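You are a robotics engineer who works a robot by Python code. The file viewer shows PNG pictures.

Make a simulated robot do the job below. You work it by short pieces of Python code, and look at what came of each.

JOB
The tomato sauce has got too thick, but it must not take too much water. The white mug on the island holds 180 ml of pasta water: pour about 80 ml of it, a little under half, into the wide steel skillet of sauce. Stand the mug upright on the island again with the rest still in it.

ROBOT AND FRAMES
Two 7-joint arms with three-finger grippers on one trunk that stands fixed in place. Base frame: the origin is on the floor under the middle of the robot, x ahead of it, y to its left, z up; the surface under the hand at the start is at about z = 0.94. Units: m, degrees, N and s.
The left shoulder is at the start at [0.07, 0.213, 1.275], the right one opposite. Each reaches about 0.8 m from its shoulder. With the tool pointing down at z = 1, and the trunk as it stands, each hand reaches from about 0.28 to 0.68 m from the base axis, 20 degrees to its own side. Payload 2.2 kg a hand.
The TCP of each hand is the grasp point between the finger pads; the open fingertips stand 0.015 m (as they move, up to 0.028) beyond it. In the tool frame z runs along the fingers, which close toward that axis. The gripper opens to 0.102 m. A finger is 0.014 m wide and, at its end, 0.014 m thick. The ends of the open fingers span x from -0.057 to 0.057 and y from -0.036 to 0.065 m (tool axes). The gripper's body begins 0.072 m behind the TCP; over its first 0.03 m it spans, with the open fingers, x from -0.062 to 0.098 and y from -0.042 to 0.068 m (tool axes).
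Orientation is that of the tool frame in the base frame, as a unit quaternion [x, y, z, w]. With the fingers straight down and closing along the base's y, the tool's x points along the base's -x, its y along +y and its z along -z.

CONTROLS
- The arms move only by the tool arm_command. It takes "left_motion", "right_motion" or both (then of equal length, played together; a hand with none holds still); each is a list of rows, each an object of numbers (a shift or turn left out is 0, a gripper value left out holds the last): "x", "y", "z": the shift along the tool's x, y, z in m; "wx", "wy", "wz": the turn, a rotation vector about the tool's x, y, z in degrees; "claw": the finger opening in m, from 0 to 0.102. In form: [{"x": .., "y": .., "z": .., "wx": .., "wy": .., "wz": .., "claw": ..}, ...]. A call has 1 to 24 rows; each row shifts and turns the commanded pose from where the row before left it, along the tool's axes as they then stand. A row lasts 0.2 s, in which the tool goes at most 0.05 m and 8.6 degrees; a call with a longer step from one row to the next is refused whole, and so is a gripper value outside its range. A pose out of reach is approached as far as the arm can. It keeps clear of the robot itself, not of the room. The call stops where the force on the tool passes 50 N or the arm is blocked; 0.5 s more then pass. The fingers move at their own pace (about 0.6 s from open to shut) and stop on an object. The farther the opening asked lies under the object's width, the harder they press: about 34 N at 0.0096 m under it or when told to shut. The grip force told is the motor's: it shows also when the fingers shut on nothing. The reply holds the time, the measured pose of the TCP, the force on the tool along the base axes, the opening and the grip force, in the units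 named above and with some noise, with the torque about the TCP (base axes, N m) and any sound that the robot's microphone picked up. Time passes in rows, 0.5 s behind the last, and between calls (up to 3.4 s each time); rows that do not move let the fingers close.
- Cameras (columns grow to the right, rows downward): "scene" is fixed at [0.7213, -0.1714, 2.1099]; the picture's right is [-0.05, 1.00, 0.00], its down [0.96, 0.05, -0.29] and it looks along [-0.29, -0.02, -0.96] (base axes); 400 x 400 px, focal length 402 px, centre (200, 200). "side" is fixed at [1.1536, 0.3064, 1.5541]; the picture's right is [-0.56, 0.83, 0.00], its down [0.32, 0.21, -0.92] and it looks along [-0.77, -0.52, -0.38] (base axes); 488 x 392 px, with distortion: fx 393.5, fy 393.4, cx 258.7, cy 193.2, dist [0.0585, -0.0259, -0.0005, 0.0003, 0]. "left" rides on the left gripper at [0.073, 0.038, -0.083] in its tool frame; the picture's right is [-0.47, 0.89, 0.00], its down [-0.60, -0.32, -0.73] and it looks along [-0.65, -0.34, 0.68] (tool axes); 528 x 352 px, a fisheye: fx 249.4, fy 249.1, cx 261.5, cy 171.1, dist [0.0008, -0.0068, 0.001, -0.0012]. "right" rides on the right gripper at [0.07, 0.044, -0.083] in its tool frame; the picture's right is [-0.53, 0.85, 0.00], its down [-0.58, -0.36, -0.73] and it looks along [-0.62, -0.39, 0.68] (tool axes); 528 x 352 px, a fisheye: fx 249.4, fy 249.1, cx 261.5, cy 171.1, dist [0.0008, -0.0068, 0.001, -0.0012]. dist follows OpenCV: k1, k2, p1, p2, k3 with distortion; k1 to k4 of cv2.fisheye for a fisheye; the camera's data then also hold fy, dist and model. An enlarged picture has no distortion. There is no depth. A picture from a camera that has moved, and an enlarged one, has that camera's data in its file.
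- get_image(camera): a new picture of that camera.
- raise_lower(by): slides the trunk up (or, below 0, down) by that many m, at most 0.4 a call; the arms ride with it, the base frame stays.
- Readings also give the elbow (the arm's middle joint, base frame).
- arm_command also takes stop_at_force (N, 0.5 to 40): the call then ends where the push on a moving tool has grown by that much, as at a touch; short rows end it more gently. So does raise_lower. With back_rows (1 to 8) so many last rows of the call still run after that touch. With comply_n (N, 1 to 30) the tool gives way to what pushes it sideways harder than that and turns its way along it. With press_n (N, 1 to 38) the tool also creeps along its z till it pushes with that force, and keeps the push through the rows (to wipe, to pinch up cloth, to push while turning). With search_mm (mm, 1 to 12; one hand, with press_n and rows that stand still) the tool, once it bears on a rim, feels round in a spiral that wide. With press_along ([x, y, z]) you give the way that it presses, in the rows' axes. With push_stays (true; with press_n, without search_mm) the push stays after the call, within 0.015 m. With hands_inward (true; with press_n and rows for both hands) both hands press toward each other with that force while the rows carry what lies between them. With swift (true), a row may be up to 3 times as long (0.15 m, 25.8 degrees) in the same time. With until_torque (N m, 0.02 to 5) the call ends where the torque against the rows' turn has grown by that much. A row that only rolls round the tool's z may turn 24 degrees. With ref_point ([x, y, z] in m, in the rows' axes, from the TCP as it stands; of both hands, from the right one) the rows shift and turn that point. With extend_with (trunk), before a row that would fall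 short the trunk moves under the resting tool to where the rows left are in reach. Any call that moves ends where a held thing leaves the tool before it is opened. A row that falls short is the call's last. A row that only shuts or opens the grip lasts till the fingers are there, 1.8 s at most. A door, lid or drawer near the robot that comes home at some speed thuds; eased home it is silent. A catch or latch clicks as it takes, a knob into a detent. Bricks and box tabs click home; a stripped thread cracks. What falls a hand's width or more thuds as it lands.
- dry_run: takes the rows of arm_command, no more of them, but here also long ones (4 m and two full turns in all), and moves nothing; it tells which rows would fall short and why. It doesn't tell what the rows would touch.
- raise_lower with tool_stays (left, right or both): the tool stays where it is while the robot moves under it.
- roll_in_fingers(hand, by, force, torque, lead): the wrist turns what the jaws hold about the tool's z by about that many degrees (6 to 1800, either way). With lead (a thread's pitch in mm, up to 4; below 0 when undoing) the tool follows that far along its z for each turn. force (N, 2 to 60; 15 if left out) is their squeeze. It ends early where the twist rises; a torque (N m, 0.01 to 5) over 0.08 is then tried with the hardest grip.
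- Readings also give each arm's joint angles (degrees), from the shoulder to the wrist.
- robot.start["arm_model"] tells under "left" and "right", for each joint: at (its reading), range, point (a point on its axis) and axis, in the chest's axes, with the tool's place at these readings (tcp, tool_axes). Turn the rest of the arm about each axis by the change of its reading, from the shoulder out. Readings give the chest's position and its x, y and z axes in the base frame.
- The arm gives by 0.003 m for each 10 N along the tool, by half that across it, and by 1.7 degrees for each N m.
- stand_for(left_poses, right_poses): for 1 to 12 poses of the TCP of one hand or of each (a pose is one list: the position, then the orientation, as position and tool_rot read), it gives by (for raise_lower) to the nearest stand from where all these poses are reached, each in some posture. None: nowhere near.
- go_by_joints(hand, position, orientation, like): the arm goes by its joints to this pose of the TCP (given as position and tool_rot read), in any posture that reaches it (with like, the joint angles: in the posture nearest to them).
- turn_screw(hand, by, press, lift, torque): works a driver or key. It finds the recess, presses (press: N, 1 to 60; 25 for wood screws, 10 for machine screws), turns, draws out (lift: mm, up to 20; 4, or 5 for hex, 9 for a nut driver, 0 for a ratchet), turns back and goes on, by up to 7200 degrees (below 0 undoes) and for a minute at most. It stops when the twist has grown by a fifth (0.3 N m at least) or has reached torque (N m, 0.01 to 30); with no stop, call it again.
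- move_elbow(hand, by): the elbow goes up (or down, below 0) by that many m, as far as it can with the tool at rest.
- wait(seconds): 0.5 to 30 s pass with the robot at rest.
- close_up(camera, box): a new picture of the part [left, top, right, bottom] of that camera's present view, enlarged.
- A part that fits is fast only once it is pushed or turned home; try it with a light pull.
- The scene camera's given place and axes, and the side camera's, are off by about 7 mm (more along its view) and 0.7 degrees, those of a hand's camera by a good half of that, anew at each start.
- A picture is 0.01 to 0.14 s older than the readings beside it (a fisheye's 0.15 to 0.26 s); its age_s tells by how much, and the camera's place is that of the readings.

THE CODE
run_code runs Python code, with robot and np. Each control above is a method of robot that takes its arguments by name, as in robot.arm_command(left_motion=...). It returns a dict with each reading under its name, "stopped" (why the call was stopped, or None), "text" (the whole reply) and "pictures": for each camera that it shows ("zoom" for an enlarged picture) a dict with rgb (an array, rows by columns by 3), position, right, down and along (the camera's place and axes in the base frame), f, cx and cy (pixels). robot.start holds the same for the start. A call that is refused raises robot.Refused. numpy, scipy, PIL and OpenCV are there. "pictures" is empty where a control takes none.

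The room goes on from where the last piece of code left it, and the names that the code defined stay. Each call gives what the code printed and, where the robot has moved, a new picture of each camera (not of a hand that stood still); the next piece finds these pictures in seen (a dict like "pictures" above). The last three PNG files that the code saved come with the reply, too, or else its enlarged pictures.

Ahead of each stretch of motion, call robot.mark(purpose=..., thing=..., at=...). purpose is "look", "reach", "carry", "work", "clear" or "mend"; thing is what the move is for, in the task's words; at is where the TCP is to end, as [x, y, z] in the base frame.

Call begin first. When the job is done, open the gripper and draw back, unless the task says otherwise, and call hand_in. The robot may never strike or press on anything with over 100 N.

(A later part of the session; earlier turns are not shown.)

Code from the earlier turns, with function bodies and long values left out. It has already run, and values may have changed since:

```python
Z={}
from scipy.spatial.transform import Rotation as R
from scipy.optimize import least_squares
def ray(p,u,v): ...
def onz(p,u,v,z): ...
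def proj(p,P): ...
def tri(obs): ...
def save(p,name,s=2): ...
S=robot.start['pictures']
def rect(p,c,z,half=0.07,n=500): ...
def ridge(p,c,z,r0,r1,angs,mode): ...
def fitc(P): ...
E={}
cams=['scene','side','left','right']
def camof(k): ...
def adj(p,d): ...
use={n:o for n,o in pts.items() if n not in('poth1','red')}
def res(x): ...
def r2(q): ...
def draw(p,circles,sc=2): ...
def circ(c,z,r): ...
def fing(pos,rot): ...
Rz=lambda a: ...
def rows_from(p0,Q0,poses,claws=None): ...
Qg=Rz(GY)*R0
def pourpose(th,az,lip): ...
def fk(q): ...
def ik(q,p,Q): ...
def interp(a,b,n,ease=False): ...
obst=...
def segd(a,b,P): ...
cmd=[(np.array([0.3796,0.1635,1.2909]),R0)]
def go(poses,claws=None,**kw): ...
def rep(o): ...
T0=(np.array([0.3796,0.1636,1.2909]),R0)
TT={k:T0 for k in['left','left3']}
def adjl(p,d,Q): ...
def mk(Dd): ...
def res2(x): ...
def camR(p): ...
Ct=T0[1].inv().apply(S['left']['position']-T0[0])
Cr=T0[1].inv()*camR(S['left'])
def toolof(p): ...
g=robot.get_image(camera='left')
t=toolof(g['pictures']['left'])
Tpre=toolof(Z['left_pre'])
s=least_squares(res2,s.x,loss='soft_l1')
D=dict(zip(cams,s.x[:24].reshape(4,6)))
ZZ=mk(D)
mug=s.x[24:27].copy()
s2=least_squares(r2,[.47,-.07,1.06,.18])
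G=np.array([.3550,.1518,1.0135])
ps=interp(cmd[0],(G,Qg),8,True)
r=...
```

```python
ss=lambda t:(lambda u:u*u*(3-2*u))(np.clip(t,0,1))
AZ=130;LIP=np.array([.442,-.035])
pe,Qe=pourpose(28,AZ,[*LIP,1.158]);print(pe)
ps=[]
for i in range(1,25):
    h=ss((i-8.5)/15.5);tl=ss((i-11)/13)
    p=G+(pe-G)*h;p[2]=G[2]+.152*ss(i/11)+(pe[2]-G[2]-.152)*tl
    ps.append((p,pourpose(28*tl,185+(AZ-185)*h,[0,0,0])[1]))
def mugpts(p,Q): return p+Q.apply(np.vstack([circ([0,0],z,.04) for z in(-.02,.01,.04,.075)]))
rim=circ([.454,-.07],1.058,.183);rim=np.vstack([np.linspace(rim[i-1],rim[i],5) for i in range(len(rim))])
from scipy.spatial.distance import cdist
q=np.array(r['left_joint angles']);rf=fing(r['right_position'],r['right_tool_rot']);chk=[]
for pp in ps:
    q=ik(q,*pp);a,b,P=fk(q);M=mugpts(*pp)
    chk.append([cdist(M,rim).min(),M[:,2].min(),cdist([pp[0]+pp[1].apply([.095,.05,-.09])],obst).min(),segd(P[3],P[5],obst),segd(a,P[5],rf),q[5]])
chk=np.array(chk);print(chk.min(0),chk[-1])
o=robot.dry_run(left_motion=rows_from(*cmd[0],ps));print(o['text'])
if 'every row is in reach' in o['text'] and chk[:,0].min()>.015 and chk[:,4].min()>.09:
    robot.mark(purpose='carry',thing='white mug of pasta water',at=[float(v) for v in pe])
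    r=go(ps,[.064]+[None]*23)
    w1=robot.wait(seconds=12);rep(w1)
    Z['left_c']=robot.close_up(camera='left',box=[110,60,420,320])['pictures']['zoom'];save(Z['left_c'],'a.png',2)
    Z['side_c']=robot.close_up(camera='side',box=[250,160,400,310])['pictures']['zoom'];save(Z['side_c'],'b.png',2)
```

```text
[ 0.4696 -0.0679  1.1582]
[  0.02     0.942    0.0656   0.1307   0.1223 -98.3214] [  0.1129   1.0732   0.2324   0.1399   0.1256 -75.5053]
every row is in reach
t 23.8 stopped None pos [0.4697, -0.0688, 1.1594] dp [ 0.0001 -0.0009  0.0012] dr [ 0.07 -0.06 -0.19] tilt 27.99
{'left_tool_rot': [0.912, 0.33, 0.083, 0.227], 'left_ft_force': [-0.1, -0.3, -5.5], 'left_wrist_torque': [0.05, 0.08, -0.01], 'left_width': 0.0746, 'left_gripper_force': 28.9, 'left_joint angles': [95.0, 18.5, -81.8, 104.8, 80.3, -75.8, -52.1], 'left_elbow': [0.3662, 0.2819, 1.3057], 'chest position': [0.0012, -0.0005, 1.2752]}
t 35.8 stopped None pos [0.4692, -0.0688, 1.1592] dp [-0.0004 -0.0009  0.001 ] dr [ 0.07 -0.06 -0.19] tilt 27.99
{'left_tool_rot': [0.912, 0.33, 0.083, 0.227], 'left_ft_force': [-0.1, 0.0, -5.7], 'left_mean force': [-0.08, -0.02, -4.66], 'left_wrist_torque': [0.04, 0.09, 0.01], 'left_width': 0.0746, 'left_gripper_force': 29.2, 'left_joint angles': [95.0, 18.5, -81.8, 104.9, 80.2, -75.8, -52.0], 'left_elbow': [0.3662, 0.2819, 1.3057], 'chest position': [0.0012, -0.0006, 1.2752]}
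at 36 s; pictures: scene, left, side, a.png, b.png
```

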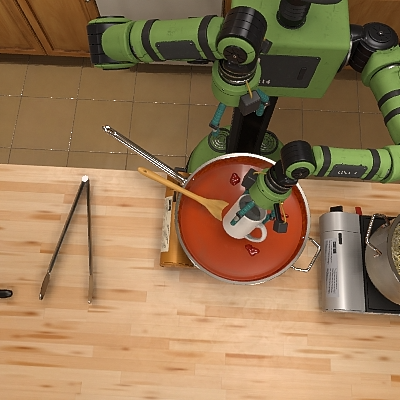

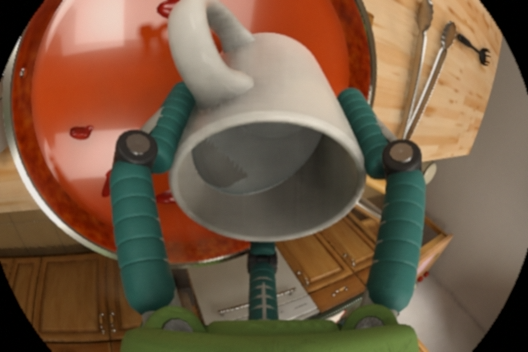

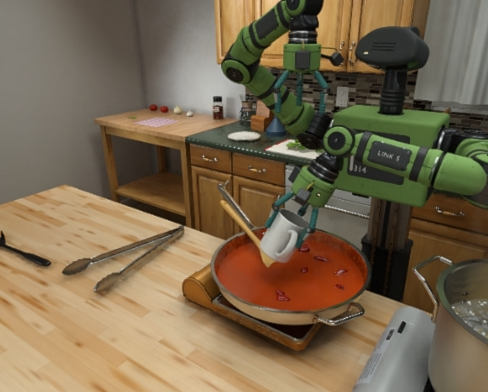

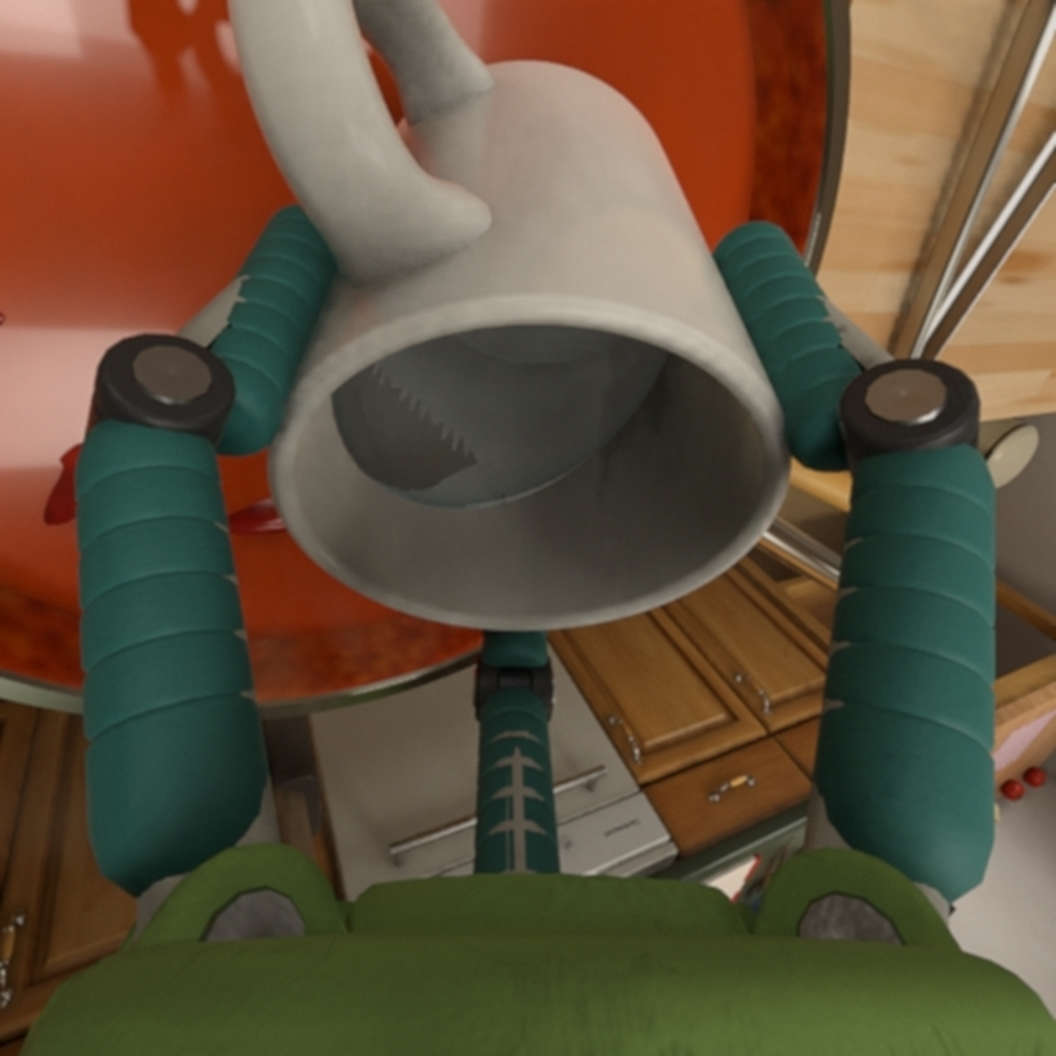

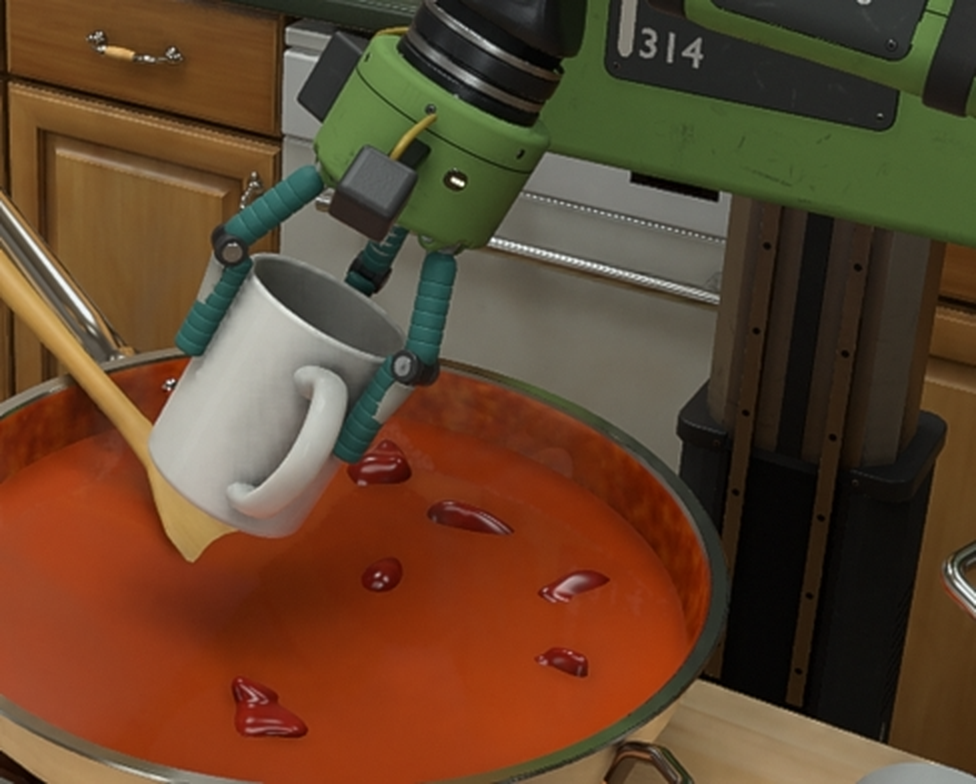

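```python
from scipy.optimize import brentq
rad=lambda d:.0361-.0285*d
def vol(th,d0,H):
    # water plane cuts the axis at depth d0 under the rim
    ds=(np.arange(2000)+.5)/2000*H;rr=rad(ds);t=max(np.tan(np.radians(th)),1e-6)
    x=np.clip((d0-ds)/t/rr,-1,1);return (rr**2*(np.arccos(x)-x*np.sqrt(1-x*x))).mean()*H*1e6
H=brentq(lambda H:vol(1,.040,H)-180,.06,.12);print(H)
for th in [46,48,50,54,58,60,61,62,63,64,65,66,68]:
    t=np.tan(np.radians(th));print(th,[round(180-vol(th,rad(0)*t-h/np.cos(np.radians(th)),H),1) for h in(0,.001,.002)])
```

```text
0.08879419137452738
46 [np.float64(-12.1), np.float64(-17.7), np.float64(-23.2)]
48 [np.float64(-2.0), np.float64(-7.7), np.float64(-13.5)]
50 [np.float64(8.9), np.float64(2.9), np.float64(-3.0)]
54 [np.float64(33.0), np.float64(26.7), np.float64(20.4)]
58 [np.float64(57.7), np.float64(51.6), np.float64(45.4)]
60 [np.float64(69.7), np.float64(63.7), np.float64(57.6)]
61 [np.float64(75.5), np.float64(69.6), np.float64(63.5)]
62 [np.float64(81.2), np.float64(75.4), np.float64(69.4)]
63 [np.float64(86.8), np.float64(81.1), np.float64(75.2)]
64 [np.float64(92.3), np.float64(86.6), np.float64(80.9)]
65 [np.float64(97.7), np.float64(92.1), np.float64(86.4)]
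66 [np.float64(102.9), np.float64(97.5), np.float64(91.9)]
68 [np.float64(113.0), np.float64(107.8), np.float64(102.4)]
at 36 s; pictures: none, as the robot has not moved
```

```python
from scipy.interpolate import PchipInterpolator
lipz=PchipInterpolator([0,28,47,60,70],[1.18,1.158,1.120,1.102,1.096])
pp_=lambda th:pourpose(th,AZ,[*LIP,float(lipz(th))])
ths=[29,31.5,35,38.5,41.8,44.5,46.5,48]+list(np.linspace(49,60,16))
ps=[pp_(t) for t in ths]
print(min(mugpts(*p)[:,2].min() for p in ps))
robot.mark(purpose='work',thing='pour pasta water from the white mug into the skillet',at=[float(v) for v in ps[-1][0]])
r=go(ps)
save(r['pictures']['side'],'c.png',2) if r['pictures'] else None
Z['left_p']=robot.close_up(camera='left',box=[150,90,380,260])['pictures']['zoom'];save(Z['left_p'],'a.png',2)
Z['side_p']=robot.close_up(camera='side',box=[250,190,380,320])['pictures']['zoom'];save(Z['side_p'],'b.png',2)
```

```text
1.0514589909182477
t 41.1 stopped None pos [0.4646, -0.0633, 1.1243] dp [-0.0007 -0.0005 -0.0006] dr [ 0.11 -0.02  0.14] tilt 59.93
{'left_tool_rot': [0.814, 0.297, 0.172, 0.469], 'left_ft_force': [0.6, 0.4, -4.2], 'left_wrist_torque': [0.09, 0.1, -0.02], 'left_width': 0.0746, 'left_gripper_force': 28.9, 'left_joint angles': [76.1, 33.7, -84.4, 127.2, 33.1, -54.0, -33.7], 'left_elbow': [0.3323, 0.356, 1.2131], 'chest position': [0.0011, 0.0004, 1.2718]}
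at 43 s; pictures: scene, left, side, a.png, b.png
```

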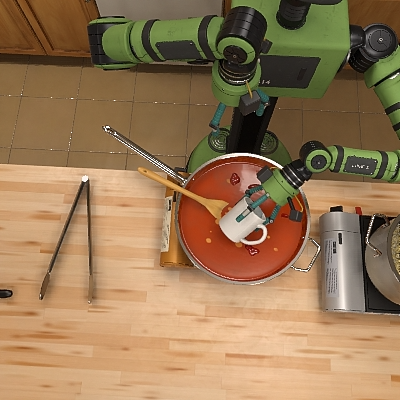

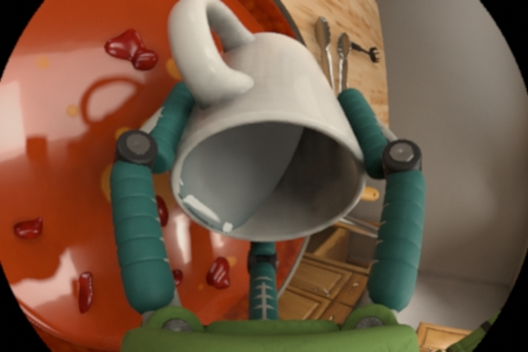

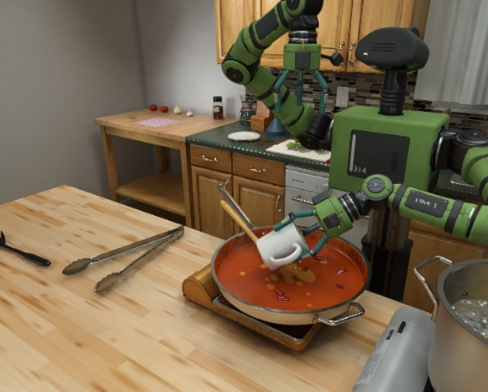

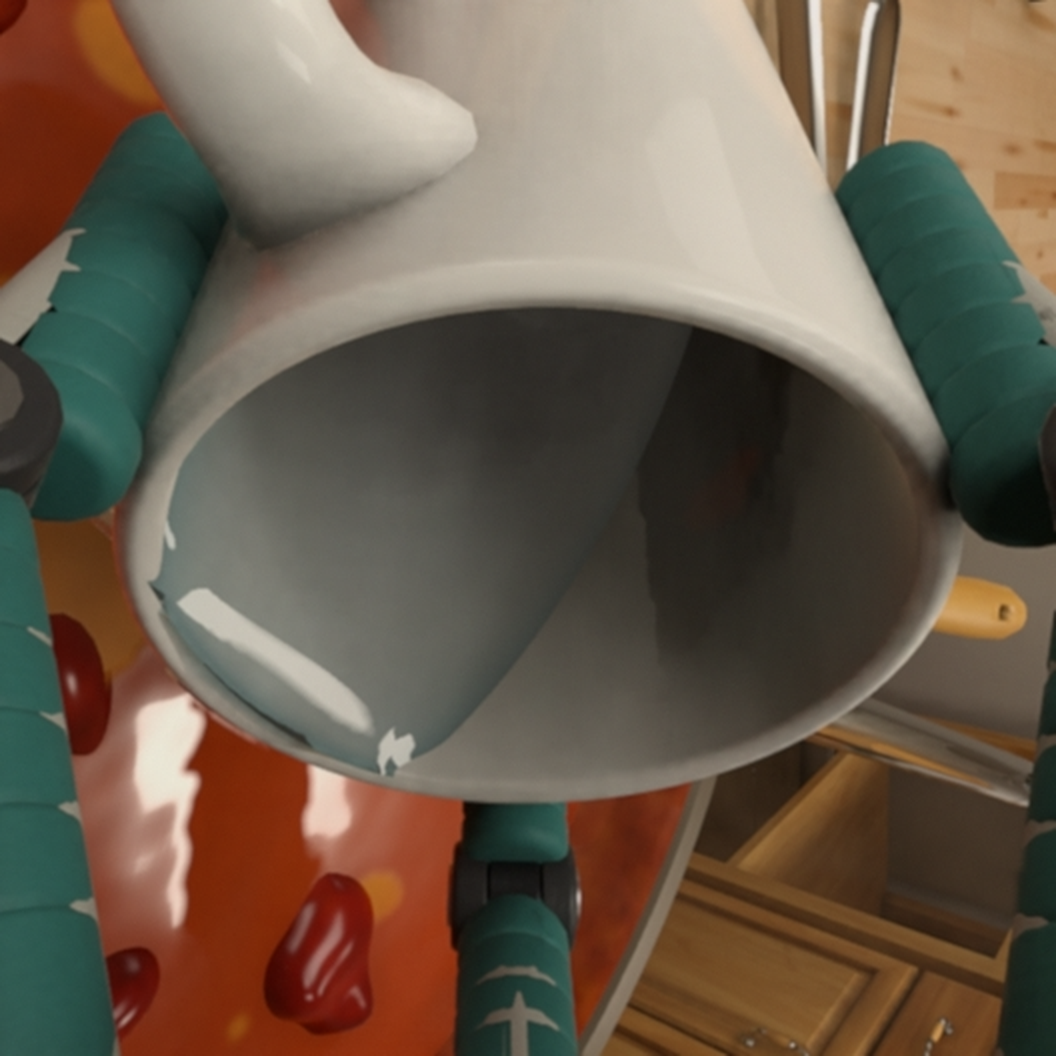

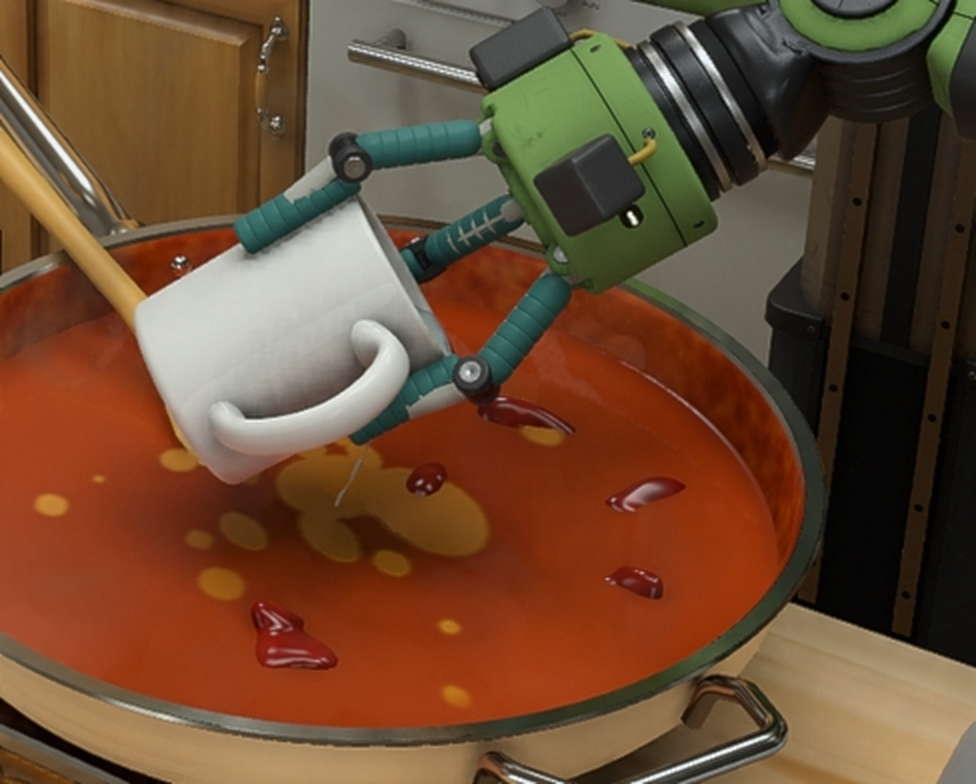

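```python
w2=robot.wait(seconds=12);rep(w2)
print('poured by weight',(w2['left_mean force'][2]-w1['left_mean force'][2])/9.81*1000)
Z['left_p2']=robot.close_up(camera='left',box=[150,90,380,260])['pictures']['zoom']
Z['side_p2']=robot.close_up(camera='side',box=[250,190,380,320])['pictures']['zoom'];save(Z['side_p2'],'b.png',2)
def toolcam(p):
    t,Q=toolof(p);q=adjl(p,D['left'],Q);q['position']=Q.inv().apply(q['position']-t)
    for a in['right','down','along']:q[a]=Q.inv().apply(q[a])
    return q,Q
# mug's pose in the hand from its outer rim
pc,Q=toolcam(Z['left_g'])
rimpts=[(279,470),(525,309),(780,480),(525,625),(330,372),(720,365),(330,572),(720,578),(420,326),(630,322)]
t=least_squares(lambda q:[np.hypot(*(onz(pc,u/2,v/2,q[2])[:2]-q[:2]))-.038 for u,v in rimpts],[0,0,-.019]);print('rim in tool',t.x,t.fun*1000);MT=t.x
def wline(p,d0):
    pc,Q=toolcam(p);up=Q.inv().apply([0,0,1]);out=[]
    for a in np.radians(np.arange(0,360,4)):
        d=d0
        for _ in range(8):
            x=rad(d)*np.array([np.cos(a),np.sin(a)]);d=d0-(up[:2]@x)/up[2]
        if 0<d<H: out.append(MT+np.r_[x,d])
    return pc,np.array(out)
def wd0(p,pix):
    pc,Q=toolcam(p);up=Q.inv().apply([0,0,1]);o=[]
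    for u,v in pix:
        f=lambda d:np.hypot(*(onz(pc,u/2,v/2,MT[2]+d)-MT)[:2])-rad(d)
        d=brentq(f,0.001,.2);P=onz(pc,u/2,v/2,MT[2]+d)-MT;o.append(P@up/up[2])
    th=np.degrees(np.arccos(-up[2]));return np.array(o),th,[round(vol(max(th,.5),d,H),1) for d in o]
print(wd0(Z['left_g'],[(525,468),(410,438),(640,435),(375,402)]))
print(wd0(Z['left_c'],[(470,506),(350,457),(600,450),(650,392),(540,488)]))
print(wd0(Z['left_p'],[(500,680),(560,595),(640,465),(680,365)]))
cs=[]
for ml,col in[(60,(255,255,0)),(40,(255,0,0))]:
    d0=brentq(lambda d:180-vol(60,d,H)-ml,.02,.1);pc,L=wline(Z['left_p2'],d0);cs.append((L,col))
save(draw(pc,cs),'a.png',1)
```

```text
t 59.6 stopped None pos [0.4645, -0.0634, 1.1242] dp [-0.0008 -0.0006 -0.0007] dr [ 0.24  0.08 -0.02] tilt 59.77
{'left_tool_rot': [0.815, 0.296, 0.171, 0.468], 'left_ft_force': [-0.2, -1.1, -4.7], 'left_mean force': [0.06, -0.08, -4.13], 'left_wrist_torque': [0.06, 0.07, -0.04], 'left_width': 0.0746, 'left_gripper_force': 29.6, 'left_joint angles': [76.1, 33.7, -84.4, 127.2, 33.1, -54.0, -33.7], 'left_elbow': [0.3323, 0.356, 1.2131], 'chest position': [0.0011, 0.0004, 1.2718]}
poured by weight 54.02650356778799
rim in tool [ 0.0004  0.0002 -0.0216] [-0.047  -0.0435 -0.2516 -1.5433  0.3409 -0.5916  0.5636  1.6155  0.1094
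 -0.309 ]
(array([0.0403, 0.0397, 0.0394, 0.0408]), np.float64(0.25309524306431397), [np.float64(178.8), np.float64(181.2), np.float64(182.4), np.float64(177.1)])
(array([0.0413, 0.0405, 0.0399, 0.0393, 0.0407]), np.float64(28.035421671429525), [np.float64(175.4), np.float64(178.7), np.float64(180.9), np.float64(183.1), np.float64(177.9)])
(array([0.0504, 0.0509, 0.0483, 0.0482]), np.float64(59.939062095036114), [np.float64(148.1), np.float64(146.5), np.float64(154.8), np.float64(155.1)])
at 60 s; pictures: scene, side, b.png, a.png
```

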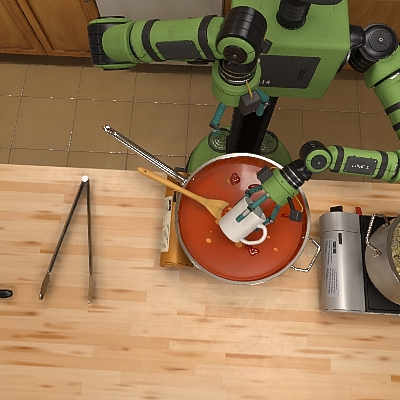

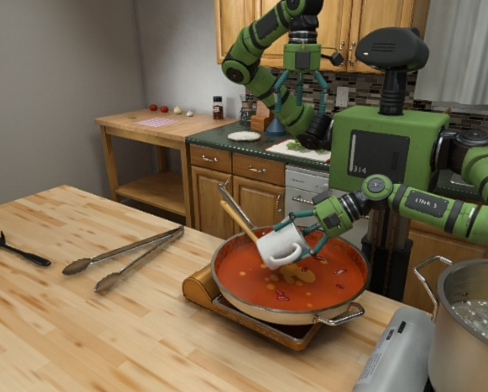

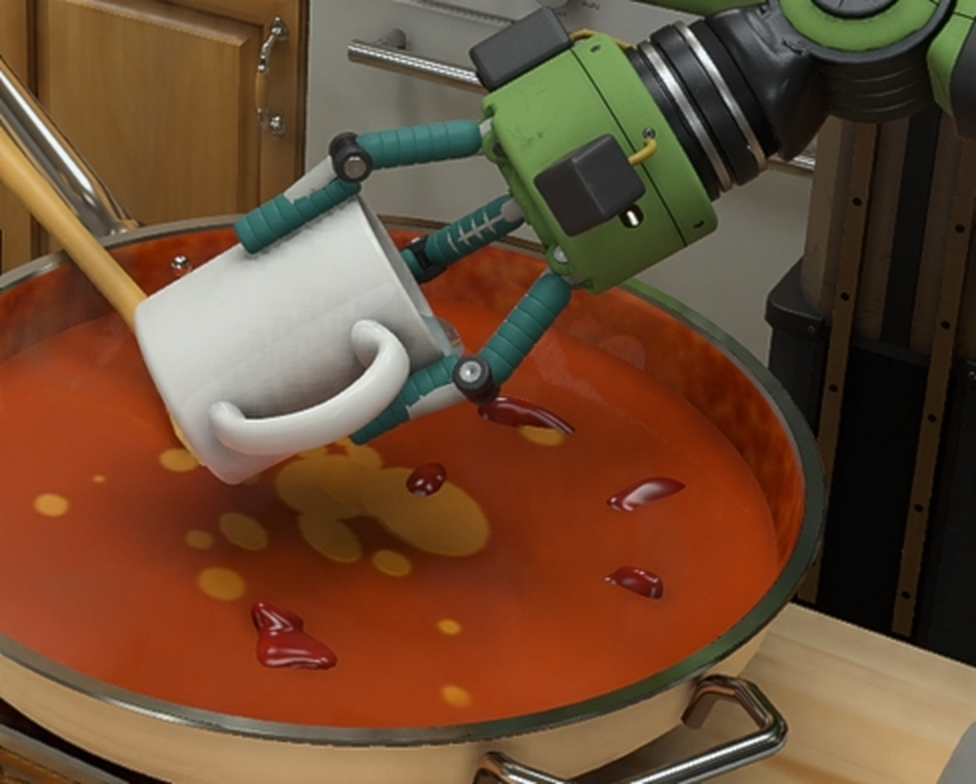

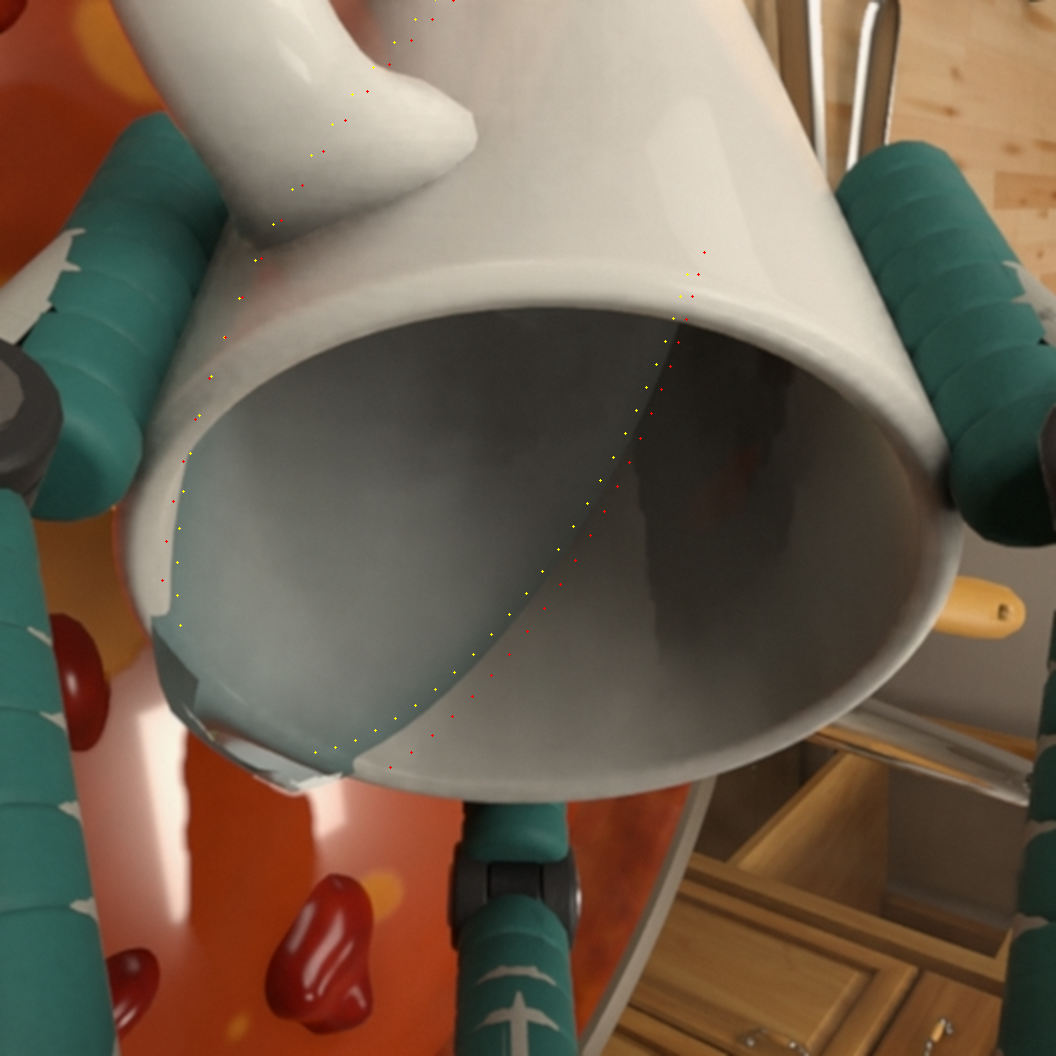

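```python
TH=64.5
ps=[pourpose(60+(TH-60)*ss(i/8),AZ,[*LIP,1.102-.013*ss(i/8)]) for i in range(1,9)]
print(min(mugpts(*p)[:,2].min() for p in ps))
robot.mark(purpose='work',thing='pour pasta water from the white mug into the skillet',at=[float(v) for v in ps[-1][0]])
r=go(ps+[ps[-1]]*12)
Z['side_p3']=robot.close_up(camera='side',box=[250,190,380,320])['pictures']['zoom'];save(Z['side_p3'],'c.png',2)
w3=robot.wait(seconds=12);rep(w3)
print('poured by weight',(w3['left_mean force'][2]-w1['left_mean force'][2])/9.81*1000)
Z['left_p3']=robot.close_up(camera='left',box=[150,90,380,260])['pictures']['zoom']
Z['side_p4']=robot.close_up(camera='side',box=[250,190,380,320])['pictures']['zoom'];save(Z['side_p4'],'b.png',2)
cs=[]
for ml,col in[(90,(255,255,0)),(70,(255,0,0))]:
    d0=brentq(lambda d:180-vol(TH-.2,d,H)-ml,.02,.12);pc,L=wline(Z['left_p3'],d0);cs.append((L,col))
save(draw(pc,cs),'a.png',1)
```

```text
1.0462962752345124
t 63.7 stopped None pos [0.4636, -0.0618, 1.1142] dp [-0.0005 -0.0004 -0.0005] dr [0.06 0.02 0.1 ] tilt 64.45
{'left_tool_rot': [0.795, 0.29, 0.183, 0.501], 'left_ft_force': [0.4, -0.1, -3.6], 'left_mean force': [0.11, 0.12, -4.05], 'left_wrist_torque': [0.07, 0.13, -0.04], 'left_width': 0.0746, 'left_gripper_force': 28.4, 'left_joint angles': [70.5, 35.3, -84.1, 128.3, 23.8, -50.7, -31.7], 'left_elbow': [0.3222, 0.3672, 1.1893], 'chest position': [0.001, 0.0004, 1.2718]}
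t 77.1 stopped None pos [0.4636, -0.0618, 1.1142] dp [-0.0005 -0.0004 -0.0005] dr [0.06 0.02 0.1 ] tilt 64.45
{'left_tool_rot': [0.795, 0.29, 0.183, 0.501], 'left_ft_force': [0.7, 0.6, -4.8], 'left_mean force': [0.04, 0.02, -3.95], 'left_wrist_torque': [0.07, 0.1, -0.05], 'left_width': 0.0746, 'left_gripper_force': 29.2, 'left_joint angles': [70.5, 35.4, -84.1, 128.3, 23.8, -50.7, -31.7], 'left_elbow': [0.3222, 0.3672, 1.1893], 'chest position': [0.001, 0.0004, 1.2718]}
poured by weight 72.37512742099896
at 77 s; pictures: scene, left, side, c.png, b.png, a.png
```

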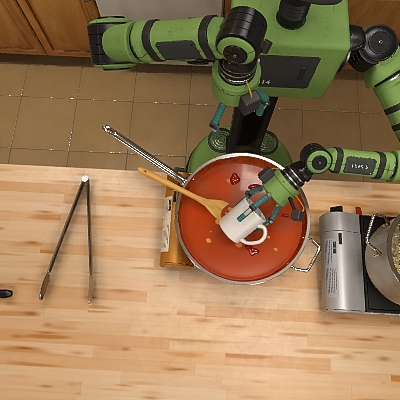

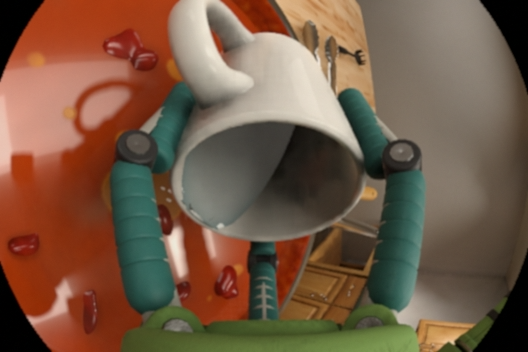

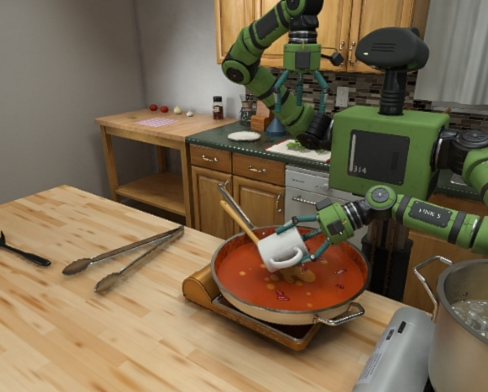

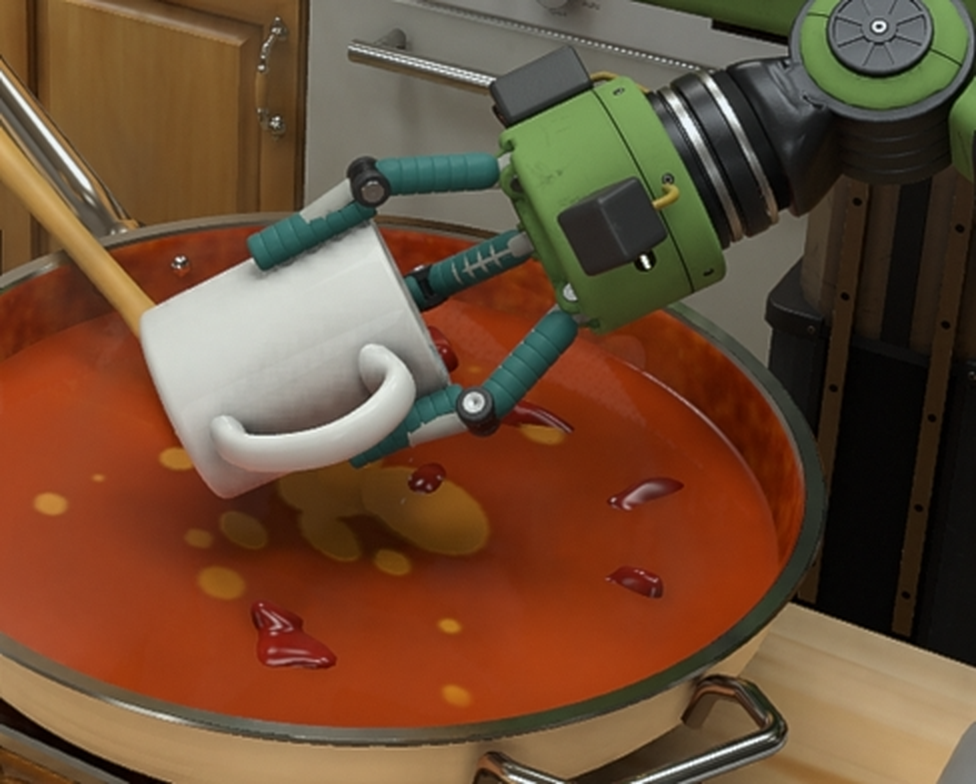

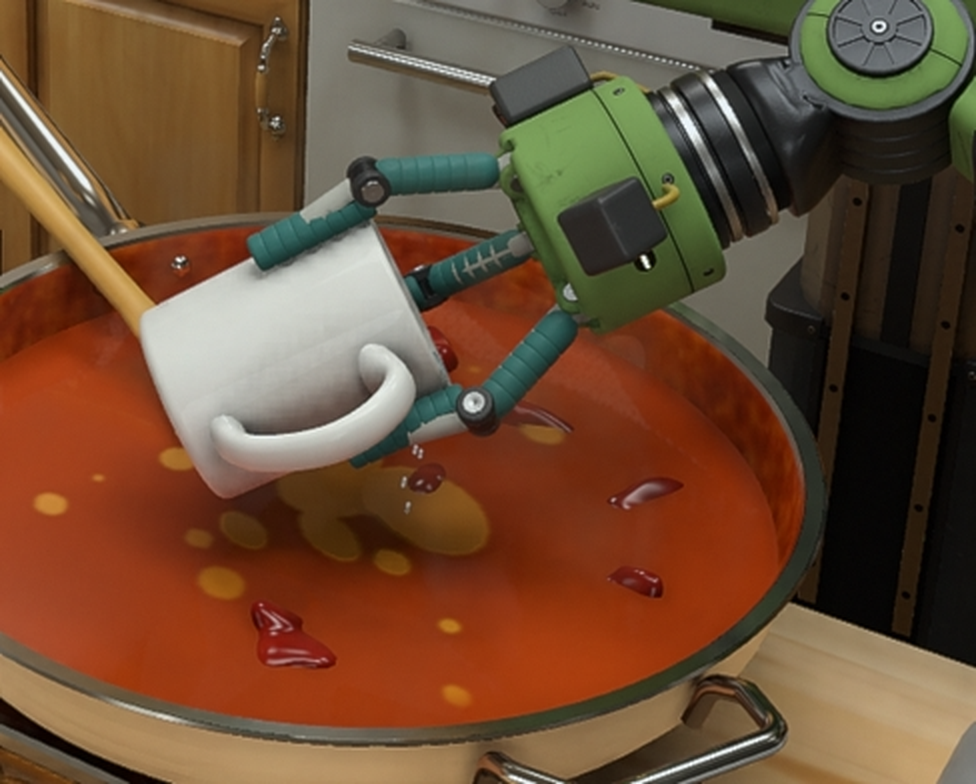

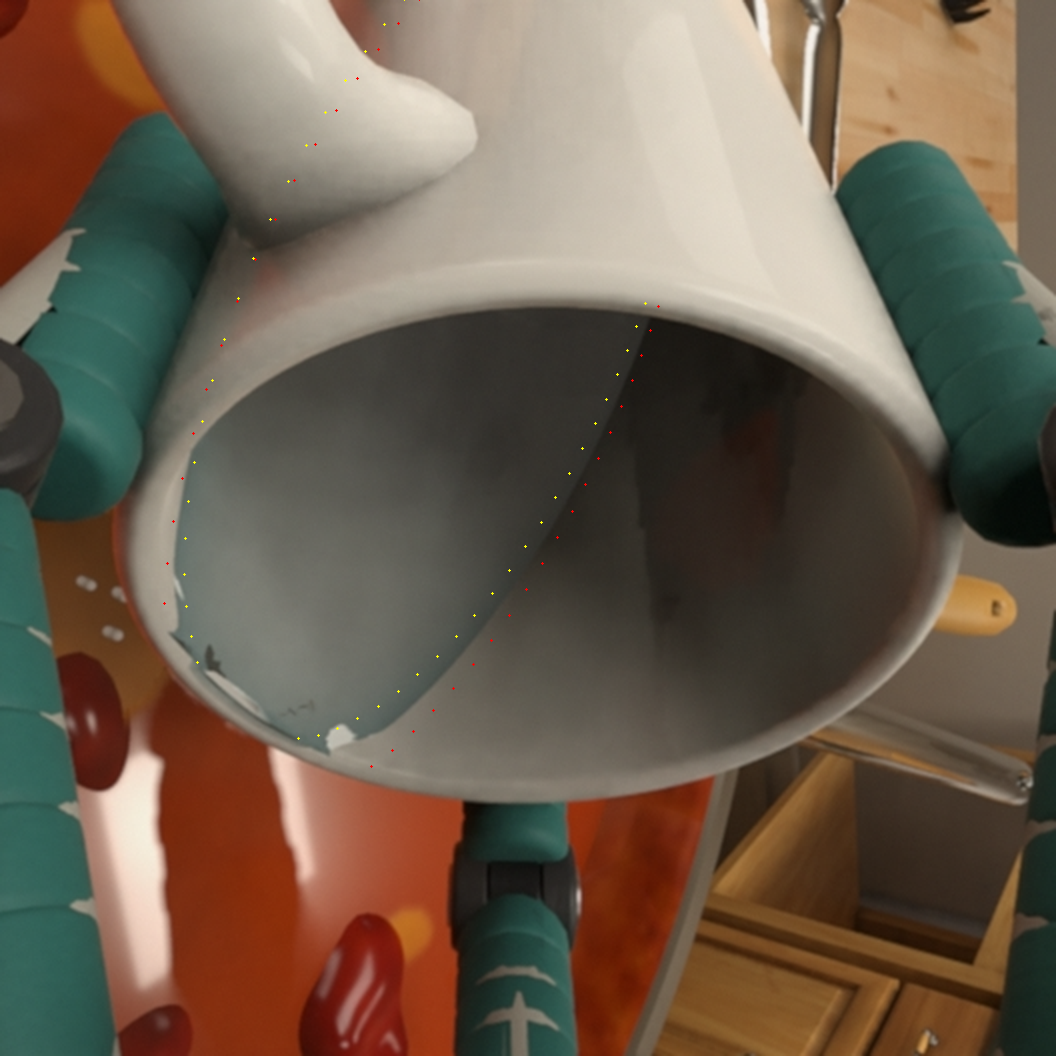

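```python
lz=PchipInterpolator([26,47,TH],[1.160,1.120,1.089])
ps=[pourpose(t,AZ,[*LIP,float(lz(t))]) for t in TH+(26-TH)*ss(np.arange(1,13)/12)]
print(min(mugpts(*p)[:,2].min() for p in ps))
robot.mark(purpose='work',thing='tip the white mug back to stop the pour',at=[float(v) for v in ps[-1][0]])
r=go(ps)
w4=robot.wait(seconds=8);rep(w4)
print('poured by weight',(w4['left_mean force'][2]-w1['left_mean force'][2])/9.81*1000)
Z['left_b']=robot.close_up(camera='left',box=[170,100,350,220])['pictures']['zoom']
Z['side_b']=robot.close_up(camera='side',box=[250,190,380,320])['pictures']['zoom'];save(Z['side_b'],'b.png',2)
cs=[]
for ml,col in[(90,(255,255,0)),(70,(255,0,0))]:
    d0=brentq(lambda d:180-vol(26,d,H)-ml,.02,.12);pc,L=wline(Z['left_b'],d0);cs.append((L,col))
save(draw(pc,cs),'a.png',1)
```

```text
1.0464756819465242
t 79.9 stopped None pos [0.4702, -0.0685, 1.1584] dp [ 0.0006 -0.0006 -0.0003] dr [-0.33  0.08 -0.22] tilt 26.2
{'left_tool_rot': [0.916, 0.332, 0.075, 0.214], 'left_ft_force': [0.3, -1.2, -3.8], 'left_wrist_torque': [0.03, 0.07, 0.01], 'left_width': 0.0746, 'left_gripper_force': 28.7, 'left_joint angles': [96.4, 17.7, -82.6, 103.1, 82.8, -76.3, -53.0], 'left_elbow': [0.3635, 0.277, 1.3064], 'chest position': [0.0011, 0.0004, 1.2718]}
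t 87.9 stopped None pos [0.4706, -0.0686, 1.158] dp [ 0.001  -0.0007 -0.0007] dr [-0.33  0.08 -0.22] tilt 26.2
{'left_tool_rot': [0.916, 0.332, 0.075, 0.214], 'left_ft_force': [0.0, 0.2, -3.7], 'left_mean force': [0.05, -0.14, -3.85], 'left_wrist_torque': [0.01, 0.07, 0.0], 'left_width': 0.0746, 'left_gripper_force': 29.1, 'left_joint angles': [96.4, 17.7, -82.6, 103.0, 82.7, -76.3, -53.0], 'left_elbow': [0.3639, 0.2798, 1.309], 'chest position': [0.001, 0.0004, 1.2718]}
poured by weight 82.56880733944955
at 88 s; pictures: scene, left, side, b.png, a.png
```

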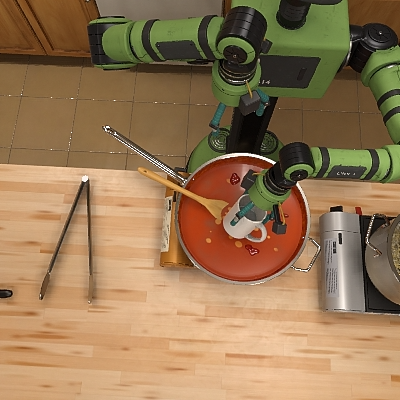

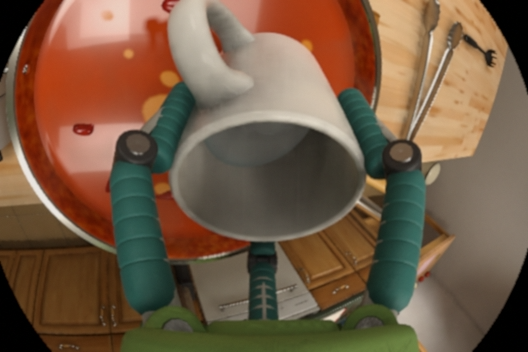

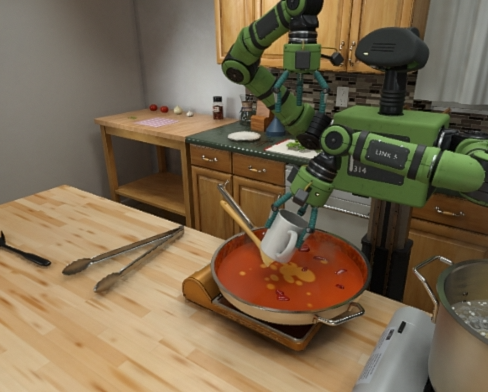

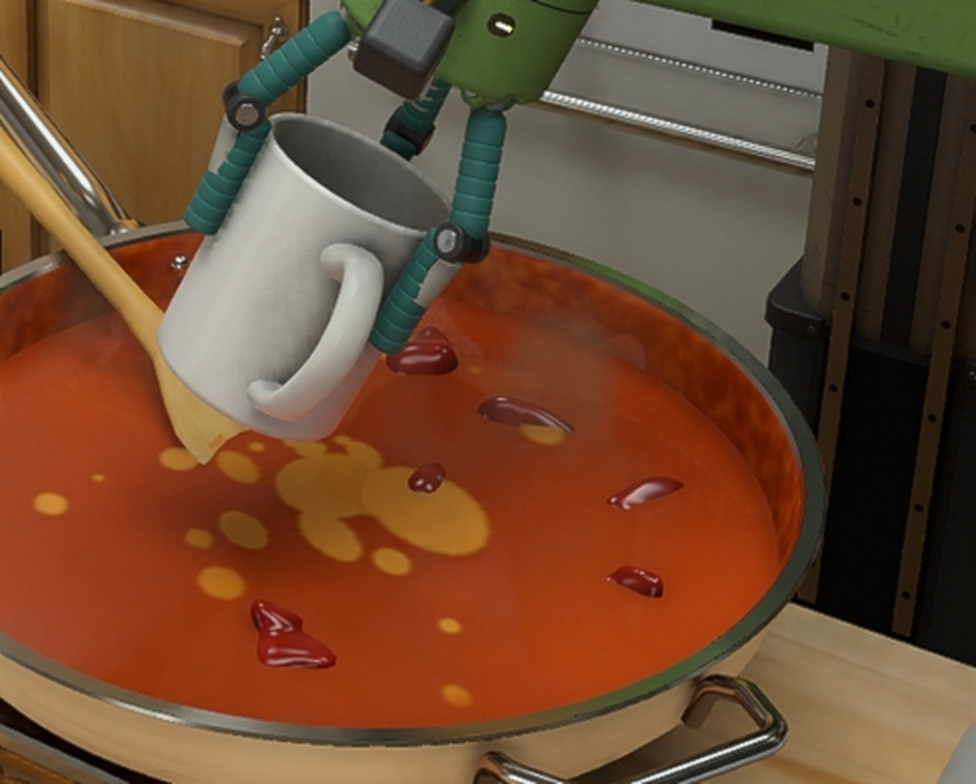

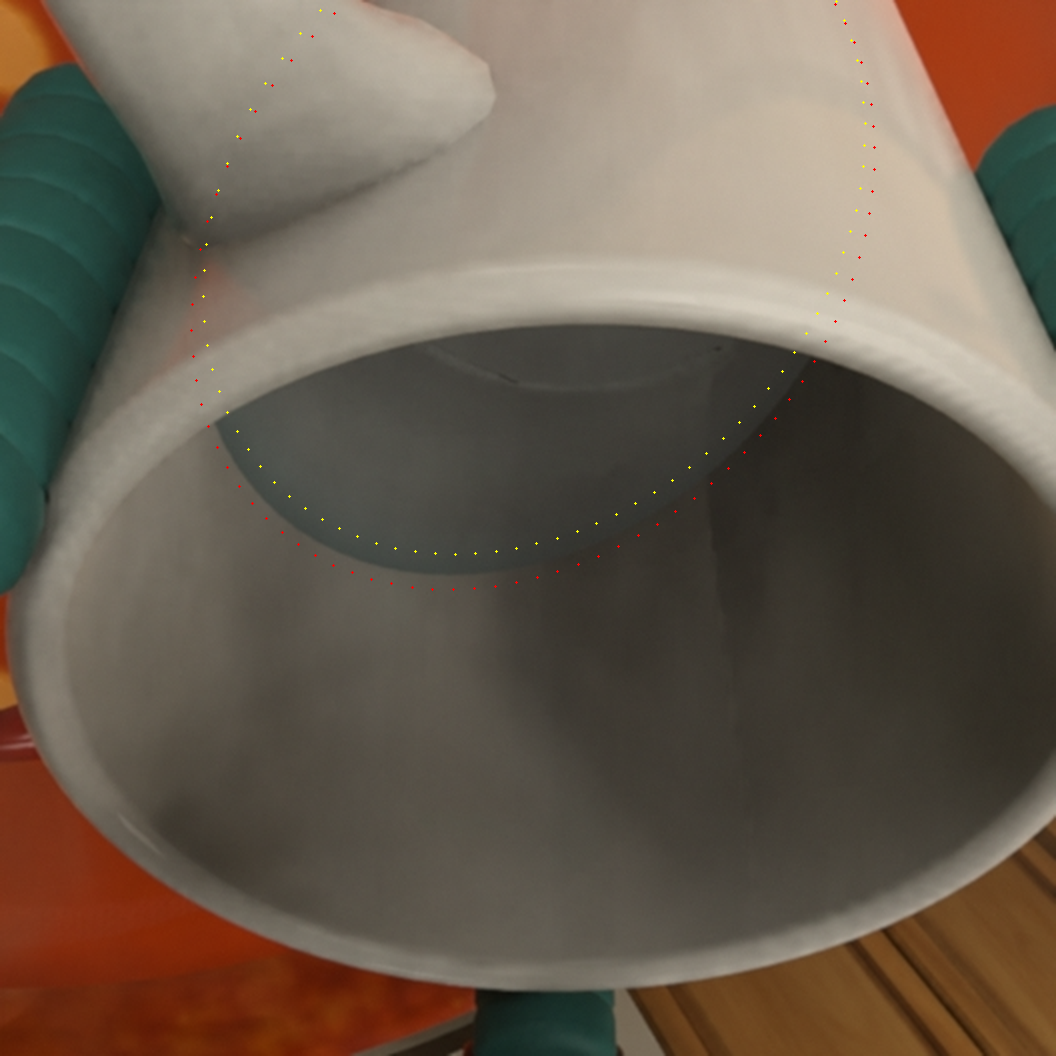

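```python
pe=cmd[0][0].copy();G1=G+[0,0,.007]
ps=[]
for i in range(23,-1,-1):
    h=ss((i-9.5)/14.5);tl=ss((i-12)/12)
    p=G1+(pe-G1)*h;p[2]=G1[2]+.147*ss(i/11.5)+(pe[2]-G1[2]-.147)*tl
    ps.append((p,pourpose(26*tl,185+(AZ-185)*h,[0,0,0])[1]))
print(min(cdist(mugpts(*p),rim).min() for p in ps))
o=robot.dry_run(left_motion=rows_from(*cmd[0],ps));print(o['text'])
if 'every row is in reach' in o['text']:
    robot.mark(purpose='carry',thing='white mug back onto the island',at=[float(v) for v in G])
    r=go(ps)
    if not r['stopped']:
        r=go(interp(cmd[0],(G-[0,0,.003],Qg),6),stop_at_force=3)
        print(r['text'][:300])
```

```text
0.019934565489005553
every row is in reach
t 93.1 stopped None pos [0.3541, 0.151, 1.0211] dp [-0.0009 -0.0008  0.0006] dr [ 0.08 -0.08 -0.22] tilt 0.11
{'left_tool_rot': [0.677, 0.736, 0.001, 0.0], 'left_ft_force': [0.3, -0.5, -3.3], 'left_wrist_torque': [-0.02, -0.02, 0.0], 'left_width': 0.0746, 'left_gripper_force': 28.5, 'left_joint angles': [87.9, 48.9, -96.4, 131.0, 83.6, -85.1, -2.7], 'left_elbow': [0.2917, 0.4199, 1.2634], 'chest position': [-0.0002, 0.0001, 1.2729]}
t 94.8 stopped stopped in row 6 (left hand): the force on the tool changed by as much as was asked; the commanded pose now lies on the row's line, as far along as the tool got pos [0.3553, 0.1512, 1.0142] dp [ 0.0003 -0.0006  0.0037] dr [ 0.    0.   -0.22] tilt 0.0
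{'left_tool_rot': [0.677, 0.736, 0.0, 0.0], 'left_ft_force': [-0.6, 0.0, -3.0], 'left_wrist_torque': [-0.1, 0.01, 0.05], 'left_width': 0.0746, 'left_gripper_force': 28.4, 'left_joint angles': [87.0, 48.8, -96.8, 130.6, 82.5, -84.5, -2.9], 'left_elbow': [0.2903, 0.4213, 1.2571], 'chest position': [-0.0003, 0.0, 1.2728]}
time: 94.8
left_position: [0.3553, 0.1512, 1.0142]
left_tool_rot: [0.677, 0.736, 0.0, 0.0]
left_ft_force: [-0.6, 0.0, -3.0]
left_wrist_torque: [-0.1, 0.01, 0.05]
left_width: 0.0746
left_gripper_force: 28.4
left_joint angles: [87.0, 48.8, -96.8, 130.6, 82.5, -84.5, -2.9]
left_elbow: [0.2903, 0.4213,
at 95 s; pictures: scene, left, side
```

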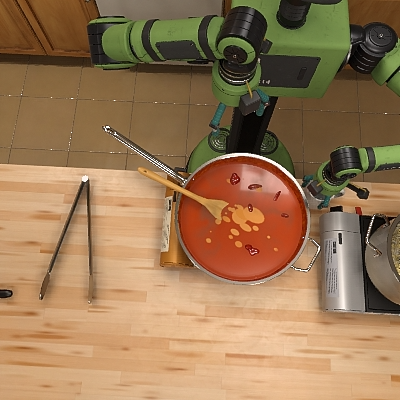

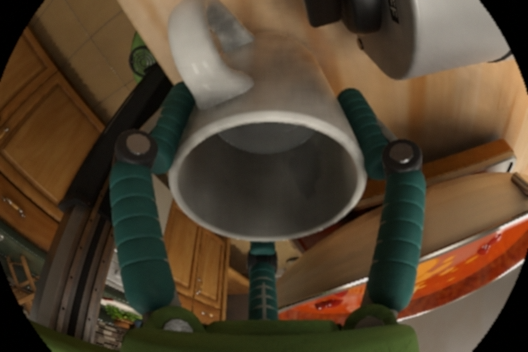

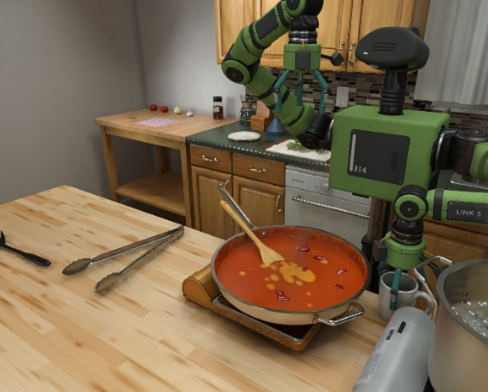

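```python
cur=np.array(r['left_position']);cmd[0]=(cur,Qg)
low=cur-[0,0,.0008];end=low+[0,0,.16]
robot.mark(purpose='clear',thing='white mug',at=[float(v) for v in end])
ps=[(low,Qg)]*6+interp((low,Qg),(end,Qg),11,True)
r=go(ps,[None,.078,.086,.097,.097,.097]+[None]*11)
Z['left_e']=robot.close_up(camera='left',box=[190,0,340,130])['pictures']['zoom']
Z['side_e']=robot.close_up(camera='side',box=[170,170,470,392])['pictures']['zoom'];save(Z['side_e'],'b.png',2)
Z['scene_e']=robot.close_up(camera='scene',box=[140,100,380,340])['pictures']['zoom'];save(Z['scene_e'],'c.png',2.4)
pe_=adjl(Z['left_e'],D['left'],toolof(Z['left_e'])[1])
uv=ridge(pe_,mug,mug[2],.033,.043,np.arange(0,360,6),'max');cf,e=fitc(np.array([onz(pe_,*q,mug[2]) for q in uv]));print(cf,e)
cs=[(circ(cf,mug[2],cf[2]),(0,255,0))]
for ml,col in[(90,(255,255,0)),(70,(255,0,0))]:
    d0=brentq(lambda d:180-vol(1,d,H)-ml,.02,.12);cs.append((circ(cf,mug[2]-d0,rad(d0)),col))
save(draw(pe_,cs),'a.png',1)
```

```text
t 98.9 stopped None pos [0.3546, 0.1518, 1.1732] dp [-0.0007  0.0006 -0.0002] dr [ 0.08 -0.08 -0.22] tilt 0.11
{'left_tool_rot': [0.677, 0.736, 0.001, 0.0], 'left_ft_force': [-0.7, 0.2, 0.4], 'left_wrist_torque': [0.01, -0.03, 0.0], 'left_width': 0.095, 'left_gripper_force': 0.1, 'left_joint angles': [104.8, 47.8, -82.3, 126.8, 109.2, -98.7, -4.1], 'left_elbow': [0.2832, 0.418, 1.3342], 'chest position': [-0.0006, -0.0001, 1.273]}
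[0.3567 0.1534 0.0387] 0.00015689498842064512
at 99 s; pictures: scene, left, side, b.png, c.png, a.png
```

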